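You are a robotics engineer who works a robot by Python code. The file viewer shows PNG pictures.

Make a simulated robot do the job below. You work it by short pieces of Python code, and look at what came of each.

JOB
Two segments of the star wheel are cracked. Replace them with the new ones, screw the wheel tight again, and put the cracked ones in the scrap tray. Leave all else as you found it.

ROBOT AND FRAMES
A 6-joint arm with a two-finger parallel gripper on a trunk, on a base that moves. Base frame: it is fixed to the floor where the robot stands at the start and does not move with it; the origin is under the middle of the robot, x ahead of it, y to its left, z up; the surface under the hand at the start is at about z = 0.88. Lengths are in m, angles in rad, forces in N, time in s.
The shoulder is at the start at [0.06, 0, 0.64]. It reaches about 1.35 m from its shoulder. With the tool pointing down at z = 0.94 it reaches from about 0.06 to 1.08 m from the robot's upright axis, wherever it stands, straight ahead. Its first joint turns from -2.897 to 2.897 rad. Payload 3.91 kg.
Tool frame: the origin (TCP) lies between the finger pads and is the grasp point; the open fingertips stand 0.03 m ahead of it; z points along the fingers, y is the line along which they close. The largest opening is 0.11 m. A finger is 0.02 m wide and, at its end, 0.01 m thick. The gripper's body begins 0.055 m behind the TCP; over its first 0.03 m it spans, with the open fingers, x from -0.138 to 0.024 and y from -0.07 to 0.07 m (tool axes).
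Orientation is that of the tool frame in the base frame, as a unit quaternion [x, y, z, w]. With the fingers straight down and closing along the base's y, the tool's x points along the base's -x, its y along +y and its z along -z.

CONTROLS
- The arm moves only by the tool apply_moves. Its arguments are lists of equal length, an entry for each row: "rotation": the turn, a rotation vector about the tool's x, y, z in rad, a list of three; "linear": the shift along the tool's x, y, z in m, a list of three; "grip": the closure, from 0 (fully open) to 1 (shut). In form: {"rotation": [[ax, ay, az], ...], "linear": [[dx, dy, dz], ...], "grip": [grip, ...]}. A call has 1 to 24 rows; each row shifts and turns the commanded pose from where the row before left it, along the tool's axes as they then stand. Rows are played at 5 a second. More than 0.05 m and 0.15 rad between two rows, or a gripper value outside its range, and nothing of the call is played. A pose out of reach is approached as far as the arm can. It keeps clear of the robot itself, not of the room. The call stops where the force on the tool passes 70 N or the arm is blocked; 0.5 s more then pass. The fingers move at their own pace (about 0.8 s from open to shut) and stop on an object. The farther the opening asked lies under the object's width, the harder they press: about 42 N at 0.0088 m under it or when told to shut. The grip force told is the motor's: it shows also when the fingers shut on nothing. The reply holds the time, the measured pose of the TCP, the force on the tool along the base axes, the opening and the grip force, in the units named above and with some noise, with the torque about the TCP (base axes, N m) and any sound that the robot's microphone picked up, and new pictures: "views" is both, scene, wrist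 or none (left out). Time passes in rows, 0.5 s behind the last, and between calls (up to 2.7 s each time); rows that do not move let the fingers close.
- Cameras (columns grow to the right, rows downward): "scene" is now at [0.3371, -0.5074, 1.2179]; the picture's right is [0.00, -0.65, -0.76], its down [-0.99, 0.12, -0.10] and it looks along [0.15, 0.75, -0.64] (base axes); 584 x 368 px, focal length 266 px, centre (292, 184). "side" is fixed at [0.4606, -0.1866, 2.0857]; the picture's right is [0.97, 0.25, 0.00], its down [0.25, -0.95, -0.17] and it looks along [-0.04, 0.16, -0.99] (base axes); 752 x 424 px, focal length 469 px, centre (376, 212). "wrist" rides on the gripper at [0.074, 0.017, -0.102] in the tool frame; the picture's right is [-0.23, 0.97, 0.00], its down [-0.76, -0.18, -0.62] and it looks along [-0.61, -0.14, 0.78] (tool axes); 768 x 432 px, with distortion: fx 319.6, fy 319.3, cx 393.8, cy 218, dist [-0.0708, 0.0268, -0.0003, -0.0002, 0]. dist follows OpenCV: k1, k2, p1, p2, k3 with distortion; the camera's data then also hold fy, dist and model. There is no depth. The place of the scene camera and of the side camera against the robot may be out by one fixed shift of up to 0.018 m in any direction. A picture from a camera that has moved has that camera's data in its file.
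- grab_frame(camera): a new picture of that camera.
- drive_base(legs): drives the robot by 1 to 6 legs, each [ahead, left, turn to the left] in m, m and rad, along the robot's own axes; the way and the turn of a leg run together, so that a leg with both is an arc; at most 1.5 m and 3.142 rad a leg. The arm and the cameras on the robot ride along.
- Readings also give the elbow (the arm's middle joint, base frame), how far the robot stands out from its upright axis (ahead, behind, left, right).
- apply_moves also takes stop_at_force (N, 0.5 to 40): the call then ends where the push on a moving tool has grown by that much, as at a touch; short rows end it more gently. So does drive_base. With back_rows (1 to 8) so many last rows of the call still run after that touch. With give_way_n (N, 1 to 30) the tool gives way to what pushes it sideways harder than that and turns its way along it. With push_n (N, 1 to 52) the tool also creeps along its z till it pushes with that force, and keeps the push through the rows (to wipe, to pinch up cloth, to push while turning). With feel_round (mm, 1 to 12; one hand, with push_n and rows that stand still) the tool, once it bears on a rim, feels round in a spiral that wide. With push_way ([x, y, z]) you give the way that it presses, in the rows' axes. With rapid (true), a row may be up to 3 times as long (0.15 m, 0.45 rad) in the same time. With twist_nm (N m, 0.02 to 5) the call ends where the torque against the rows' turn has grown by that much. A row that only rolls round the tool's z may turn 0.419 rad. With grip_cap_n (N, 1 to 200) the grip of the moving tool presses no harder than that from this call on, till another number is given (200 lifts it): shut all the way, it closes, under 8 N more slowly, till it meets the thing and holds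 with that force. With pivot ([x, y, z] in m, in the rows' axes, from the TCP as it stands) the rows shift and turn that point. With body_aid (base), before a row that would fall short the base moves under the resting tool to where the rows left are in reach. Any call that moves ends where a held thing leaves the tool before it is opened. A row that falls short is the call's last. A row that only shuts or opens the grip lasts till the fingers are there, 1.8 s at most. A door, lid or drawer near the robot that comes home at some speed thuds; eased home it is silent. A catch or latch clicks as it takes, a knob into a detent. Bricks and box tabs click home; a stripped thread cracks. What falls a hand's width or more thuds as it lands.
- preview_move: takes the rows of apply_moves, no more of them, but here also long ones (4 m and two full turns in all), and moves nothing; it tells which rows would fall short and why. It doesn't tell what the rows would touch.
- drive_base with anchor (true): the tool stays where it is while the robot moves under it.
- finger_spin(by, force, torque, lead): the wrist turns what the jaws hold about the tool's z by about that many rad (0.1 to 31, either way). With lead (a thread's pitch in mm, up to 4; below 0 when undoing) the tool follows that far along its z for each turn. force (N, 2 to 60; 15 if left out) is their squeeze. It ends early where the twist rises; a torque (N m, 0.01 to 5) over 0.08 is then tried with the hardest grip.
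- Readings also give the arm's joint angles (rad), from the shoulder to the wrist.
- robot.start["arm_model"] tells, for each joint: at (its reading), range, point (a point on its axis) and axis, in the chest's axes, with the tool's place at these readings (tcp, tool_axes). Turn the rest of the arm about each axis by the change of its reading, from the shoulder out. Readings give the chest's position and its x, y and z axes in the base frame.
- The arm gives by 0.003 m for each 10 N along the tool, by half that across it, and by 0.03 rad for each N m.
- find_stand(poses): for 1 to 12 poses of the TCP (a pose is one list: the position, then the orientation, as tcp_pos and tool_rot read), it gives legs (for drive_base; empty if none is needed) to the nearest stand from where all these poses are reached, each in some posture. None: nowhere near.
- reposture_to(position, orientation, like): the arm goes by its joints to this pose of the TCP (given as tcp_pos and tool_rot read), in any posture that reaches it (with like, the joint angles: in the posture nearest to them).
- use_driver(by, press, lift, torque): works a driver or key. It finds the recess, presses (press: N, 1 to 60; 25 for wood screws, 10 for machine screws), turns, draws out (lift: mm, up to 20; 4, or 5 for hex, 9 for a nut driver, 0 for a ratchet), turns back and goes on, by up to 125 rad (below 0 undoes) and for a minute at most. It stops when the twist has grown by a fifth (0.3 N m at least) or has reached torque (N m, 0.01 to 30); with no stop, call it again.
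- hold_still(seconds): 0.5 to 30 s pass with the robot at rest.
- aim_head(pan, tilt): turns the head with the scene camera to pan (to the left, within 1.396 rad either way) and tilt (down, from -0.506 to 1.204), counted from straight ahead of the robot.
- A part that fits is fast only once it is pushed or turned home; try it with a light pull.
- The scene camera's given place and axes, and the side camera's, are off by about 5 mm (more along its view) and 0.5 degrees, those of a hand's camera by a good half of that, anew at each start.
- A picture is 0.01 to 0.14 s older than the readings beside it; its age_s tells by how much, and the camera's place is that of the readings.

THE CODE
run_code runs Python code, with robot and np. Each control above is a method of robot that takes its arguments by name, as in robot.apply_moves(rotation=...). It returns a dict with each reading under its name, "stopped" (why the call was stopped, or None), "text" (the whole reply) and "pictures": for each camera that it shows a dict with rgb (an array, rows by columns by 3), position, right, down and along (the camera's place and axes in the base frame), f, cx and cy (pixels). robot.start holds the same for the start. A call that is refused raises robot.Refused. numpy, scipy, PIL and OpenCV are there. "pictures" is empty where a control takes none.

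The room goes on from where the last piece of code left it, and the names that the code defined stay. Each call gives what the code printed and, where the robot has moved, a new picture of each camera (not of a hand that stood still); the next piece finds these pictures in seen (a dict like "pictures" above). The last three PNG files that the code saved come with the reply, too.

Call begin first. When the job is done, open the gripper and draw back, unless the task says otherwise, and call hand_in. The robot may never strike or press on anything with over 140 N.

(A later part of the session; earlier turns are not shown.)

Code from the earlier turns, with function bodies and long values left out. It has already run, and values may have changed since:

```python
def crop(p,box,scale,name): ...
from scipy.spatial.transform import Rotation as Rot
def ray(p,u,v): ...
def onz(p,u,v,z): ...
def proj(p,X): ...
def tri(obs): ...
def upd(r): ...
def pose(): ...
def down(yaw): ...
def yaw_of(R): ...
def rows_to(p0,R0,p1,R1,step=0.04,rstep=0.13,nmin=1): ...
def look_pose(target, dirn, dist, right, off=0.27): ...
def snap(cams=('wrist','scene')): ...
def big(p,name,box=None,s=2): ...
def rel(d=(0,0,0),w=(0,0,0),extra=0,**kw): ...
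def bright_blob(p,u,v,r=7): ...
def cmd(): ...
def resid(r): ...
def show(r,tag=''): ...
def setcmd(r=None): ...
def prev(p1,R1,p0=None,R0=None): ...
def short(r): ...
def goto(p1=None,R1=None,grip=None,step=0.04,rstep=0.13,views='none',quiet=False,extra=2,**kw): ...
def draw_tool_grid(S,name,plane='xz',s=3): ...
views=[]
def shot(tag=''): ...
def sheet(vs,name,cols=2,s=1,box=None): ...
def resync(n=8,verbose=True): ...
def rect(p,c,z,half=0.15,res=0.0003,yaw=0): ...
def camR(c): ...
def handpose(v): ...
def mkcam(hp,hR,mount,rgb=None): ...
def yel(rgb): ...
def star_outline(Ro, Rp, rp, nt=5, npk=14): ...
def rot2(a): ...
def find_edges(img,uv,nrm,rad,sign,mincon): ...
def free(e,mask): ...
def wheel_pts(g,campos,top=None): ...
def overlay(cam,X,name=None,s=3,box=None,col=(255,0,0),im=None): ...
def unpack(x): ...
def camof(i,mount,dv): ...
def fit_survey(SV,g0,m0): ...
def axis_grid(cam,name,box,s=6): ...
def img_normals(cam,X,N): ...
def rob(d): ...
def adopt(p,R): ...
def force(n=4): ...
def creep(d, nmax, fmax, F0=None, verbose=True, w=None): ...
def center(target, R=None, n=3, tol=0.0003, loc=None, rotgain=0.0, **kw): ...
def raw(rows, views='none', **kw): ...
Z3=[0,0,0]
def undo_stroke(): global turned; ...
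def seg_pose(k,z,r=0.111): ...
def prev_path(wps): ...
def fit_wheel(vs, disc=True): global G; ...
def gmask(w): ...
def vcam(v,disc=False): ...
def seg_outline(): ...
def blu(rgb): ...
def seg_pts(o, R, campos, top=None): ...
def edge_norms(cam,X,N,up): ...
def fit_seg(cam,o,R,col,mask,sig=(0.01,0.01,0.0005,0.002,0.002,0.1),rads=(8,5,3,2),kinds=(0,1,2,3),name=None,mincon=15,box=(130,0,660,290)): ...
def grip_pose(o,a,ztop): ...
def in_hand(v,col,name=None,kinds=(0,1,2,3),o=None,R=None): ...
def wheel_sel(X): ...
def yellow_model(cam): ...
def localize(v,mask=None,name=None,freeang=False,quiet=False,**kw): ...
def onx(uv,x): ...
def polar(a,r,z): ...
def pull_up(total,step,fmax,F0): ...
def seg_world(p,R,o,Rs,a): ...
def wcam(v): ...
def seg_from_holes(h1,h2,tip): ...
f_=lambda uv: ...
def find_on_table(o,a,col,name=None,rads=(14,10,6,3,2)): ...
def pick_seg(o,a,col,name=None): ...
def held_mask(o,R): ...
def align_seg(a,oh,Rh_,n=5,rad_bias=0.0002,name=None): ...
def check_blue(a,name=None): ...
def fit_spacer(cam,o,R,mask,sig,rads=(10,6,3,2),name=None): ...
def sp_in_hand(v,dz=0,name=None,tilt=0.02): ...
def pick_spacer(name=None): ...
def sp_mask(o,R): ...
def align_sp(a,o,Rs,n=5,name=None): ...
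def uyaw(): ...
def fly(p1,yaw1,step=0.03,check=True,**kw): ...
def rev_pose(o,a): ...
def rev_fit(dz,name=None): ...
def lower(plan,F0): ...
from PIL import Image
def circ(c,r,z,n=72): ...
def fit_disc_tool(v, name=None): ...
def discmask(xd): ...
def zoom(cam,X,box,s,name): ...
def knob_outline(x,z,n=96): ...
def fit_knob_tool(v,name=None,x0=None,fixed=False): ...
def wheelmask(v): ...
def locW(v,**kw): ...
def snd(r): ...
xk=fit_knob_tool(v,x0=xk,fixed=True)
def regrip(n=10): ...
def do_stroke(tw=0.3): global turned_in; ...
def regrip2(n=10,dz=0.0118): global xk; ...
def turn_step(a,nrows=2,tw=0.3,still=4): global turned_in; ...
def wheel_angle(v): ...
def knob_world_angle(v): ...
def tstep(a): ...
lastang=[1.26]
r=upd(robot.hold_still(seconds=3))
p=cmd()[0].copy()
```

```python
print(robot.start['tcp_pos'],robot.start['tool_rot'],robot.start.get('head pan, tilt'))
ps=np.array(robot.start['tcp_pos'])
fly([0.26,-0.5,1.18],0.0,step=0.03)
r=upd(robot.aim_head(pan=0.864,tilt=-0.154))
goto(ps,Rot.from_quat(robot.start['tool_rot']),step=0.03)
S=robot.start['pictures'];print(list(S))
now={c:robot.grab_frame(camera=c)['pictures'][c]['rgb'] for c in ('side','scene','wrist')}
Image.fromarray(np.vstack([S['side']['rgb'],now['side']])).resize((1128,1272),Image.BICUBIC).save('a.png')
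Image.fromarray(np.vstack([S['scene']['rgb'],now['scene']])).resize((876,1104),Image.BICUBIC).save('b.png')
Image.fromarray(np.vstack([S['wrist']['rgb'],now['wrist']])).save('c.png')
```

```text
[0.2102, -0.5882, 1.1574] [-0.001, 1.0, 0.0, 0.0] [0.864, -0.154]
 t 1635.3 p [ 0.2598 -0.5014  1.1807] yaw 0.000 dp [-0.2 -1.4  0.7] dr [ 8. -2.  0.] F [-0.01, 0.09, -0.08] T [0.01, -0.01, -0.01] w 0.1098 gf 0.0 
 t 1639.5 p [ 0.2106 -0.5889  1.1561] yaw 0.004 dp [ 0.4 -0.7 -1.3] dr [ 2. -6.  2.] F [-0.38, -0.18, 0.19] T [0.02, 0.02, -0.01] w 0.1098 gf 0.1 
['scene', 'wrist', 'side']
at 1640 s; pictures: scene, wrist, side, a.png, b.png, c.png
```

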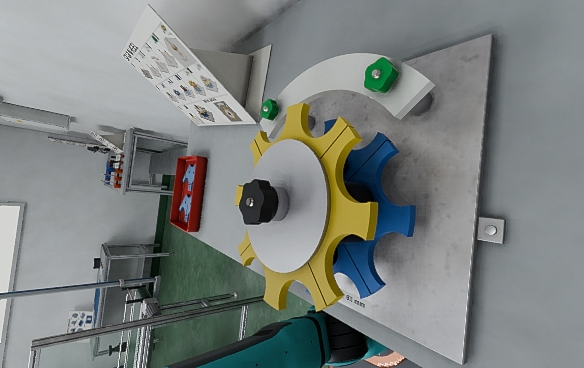

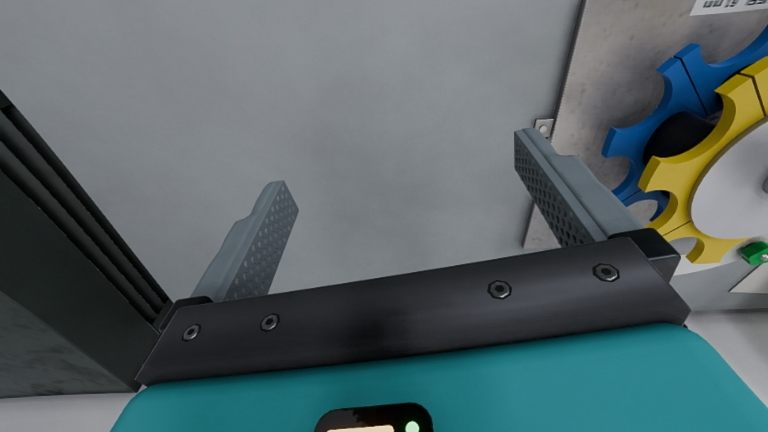

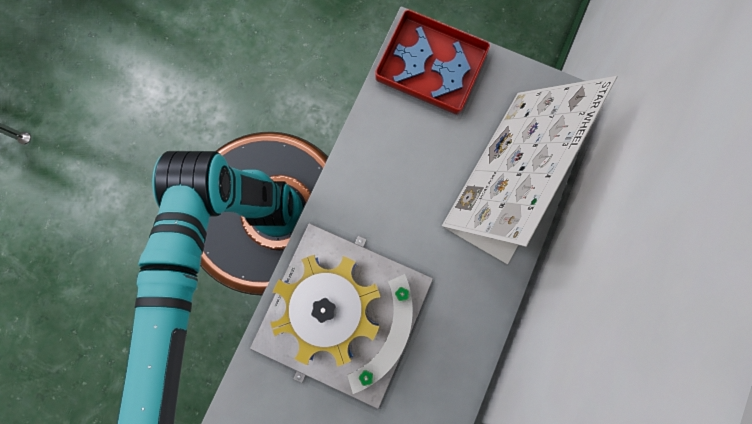

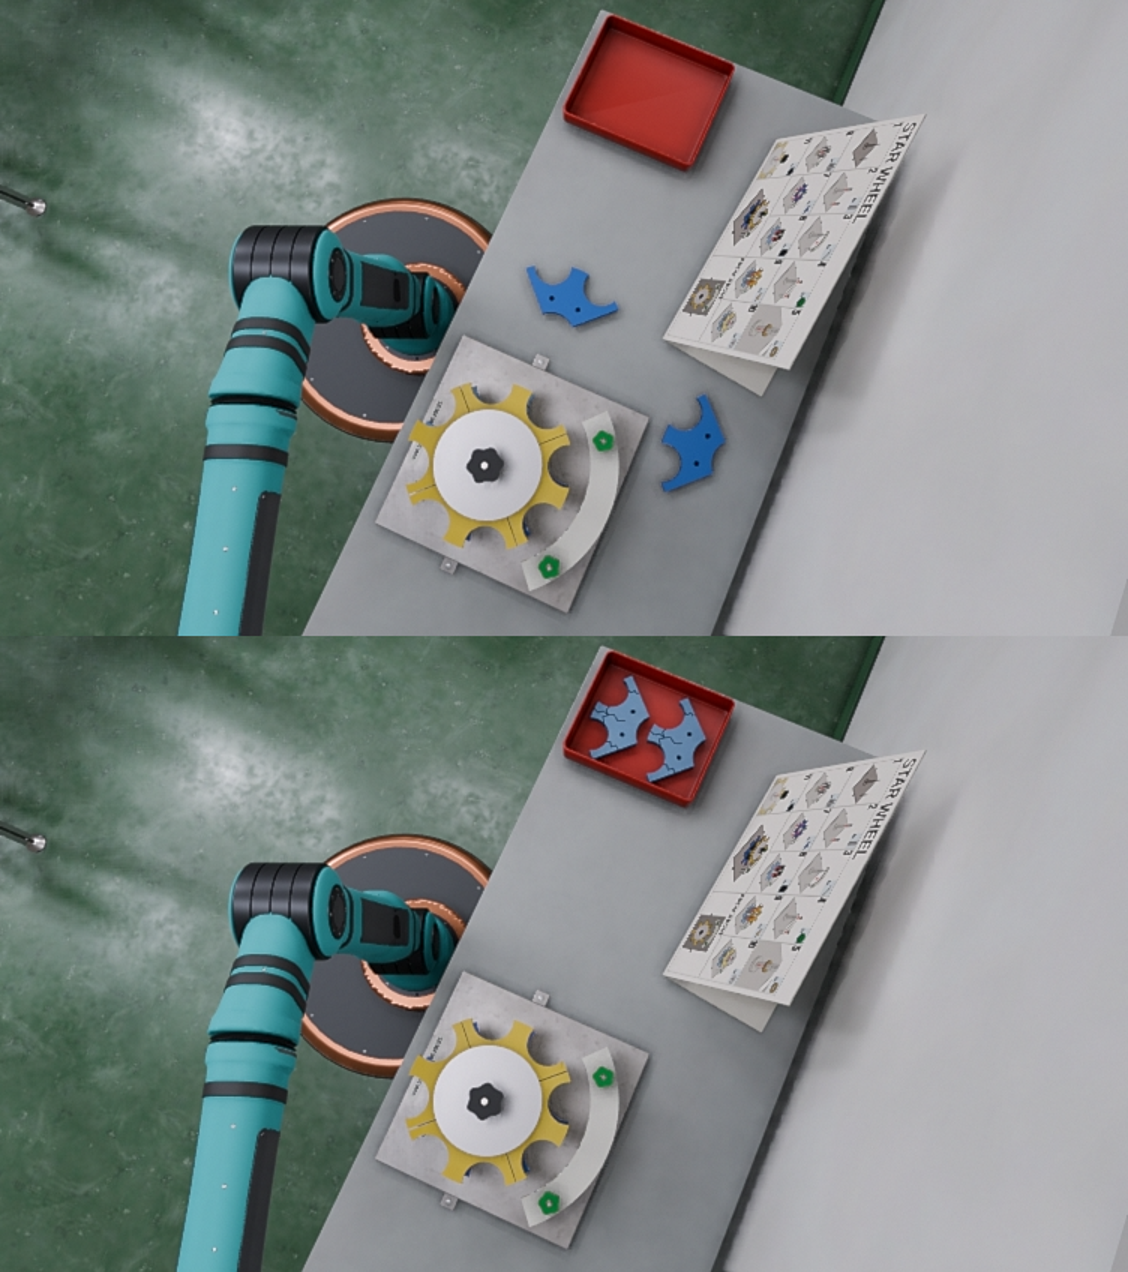

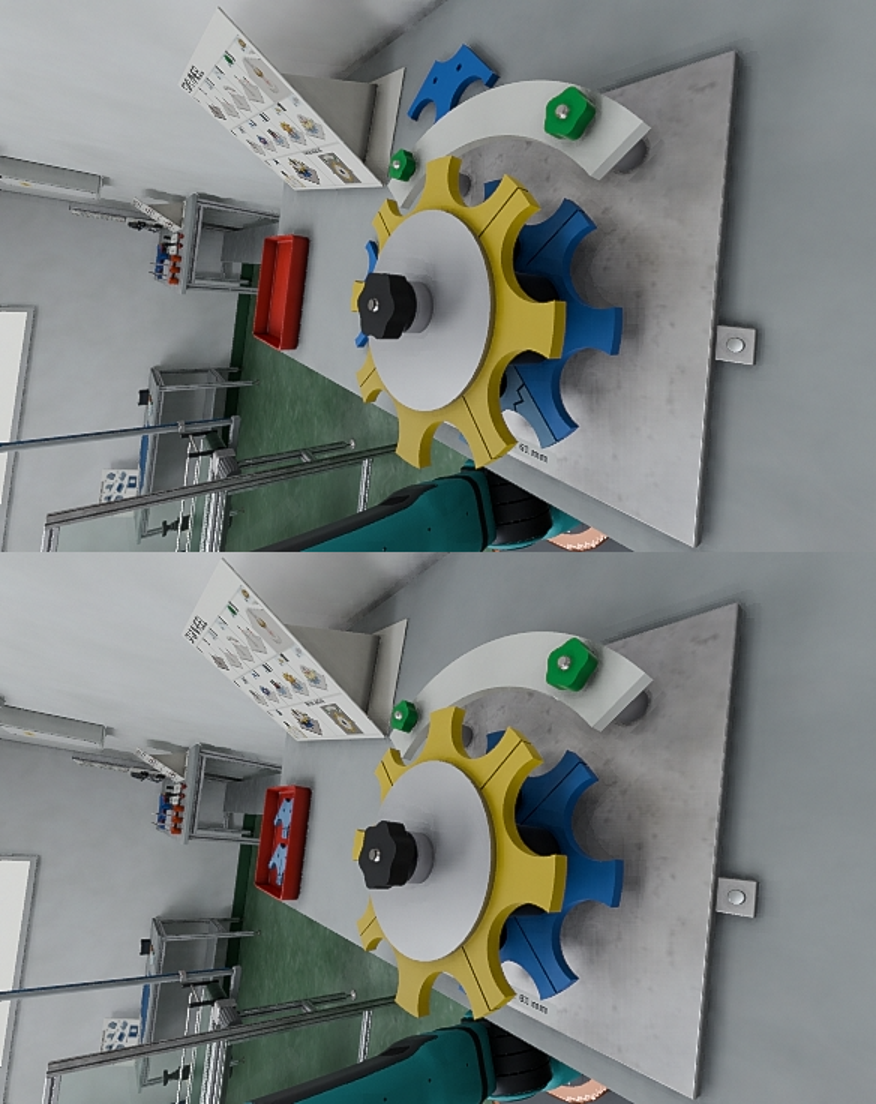

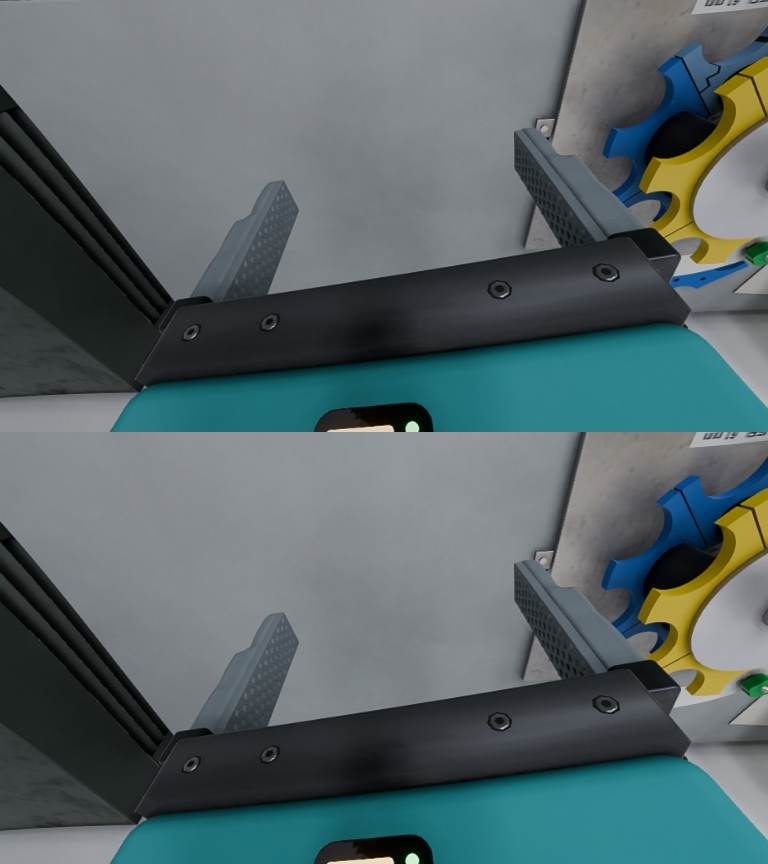

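Request:
hand_in()

```text
Handed in.
```

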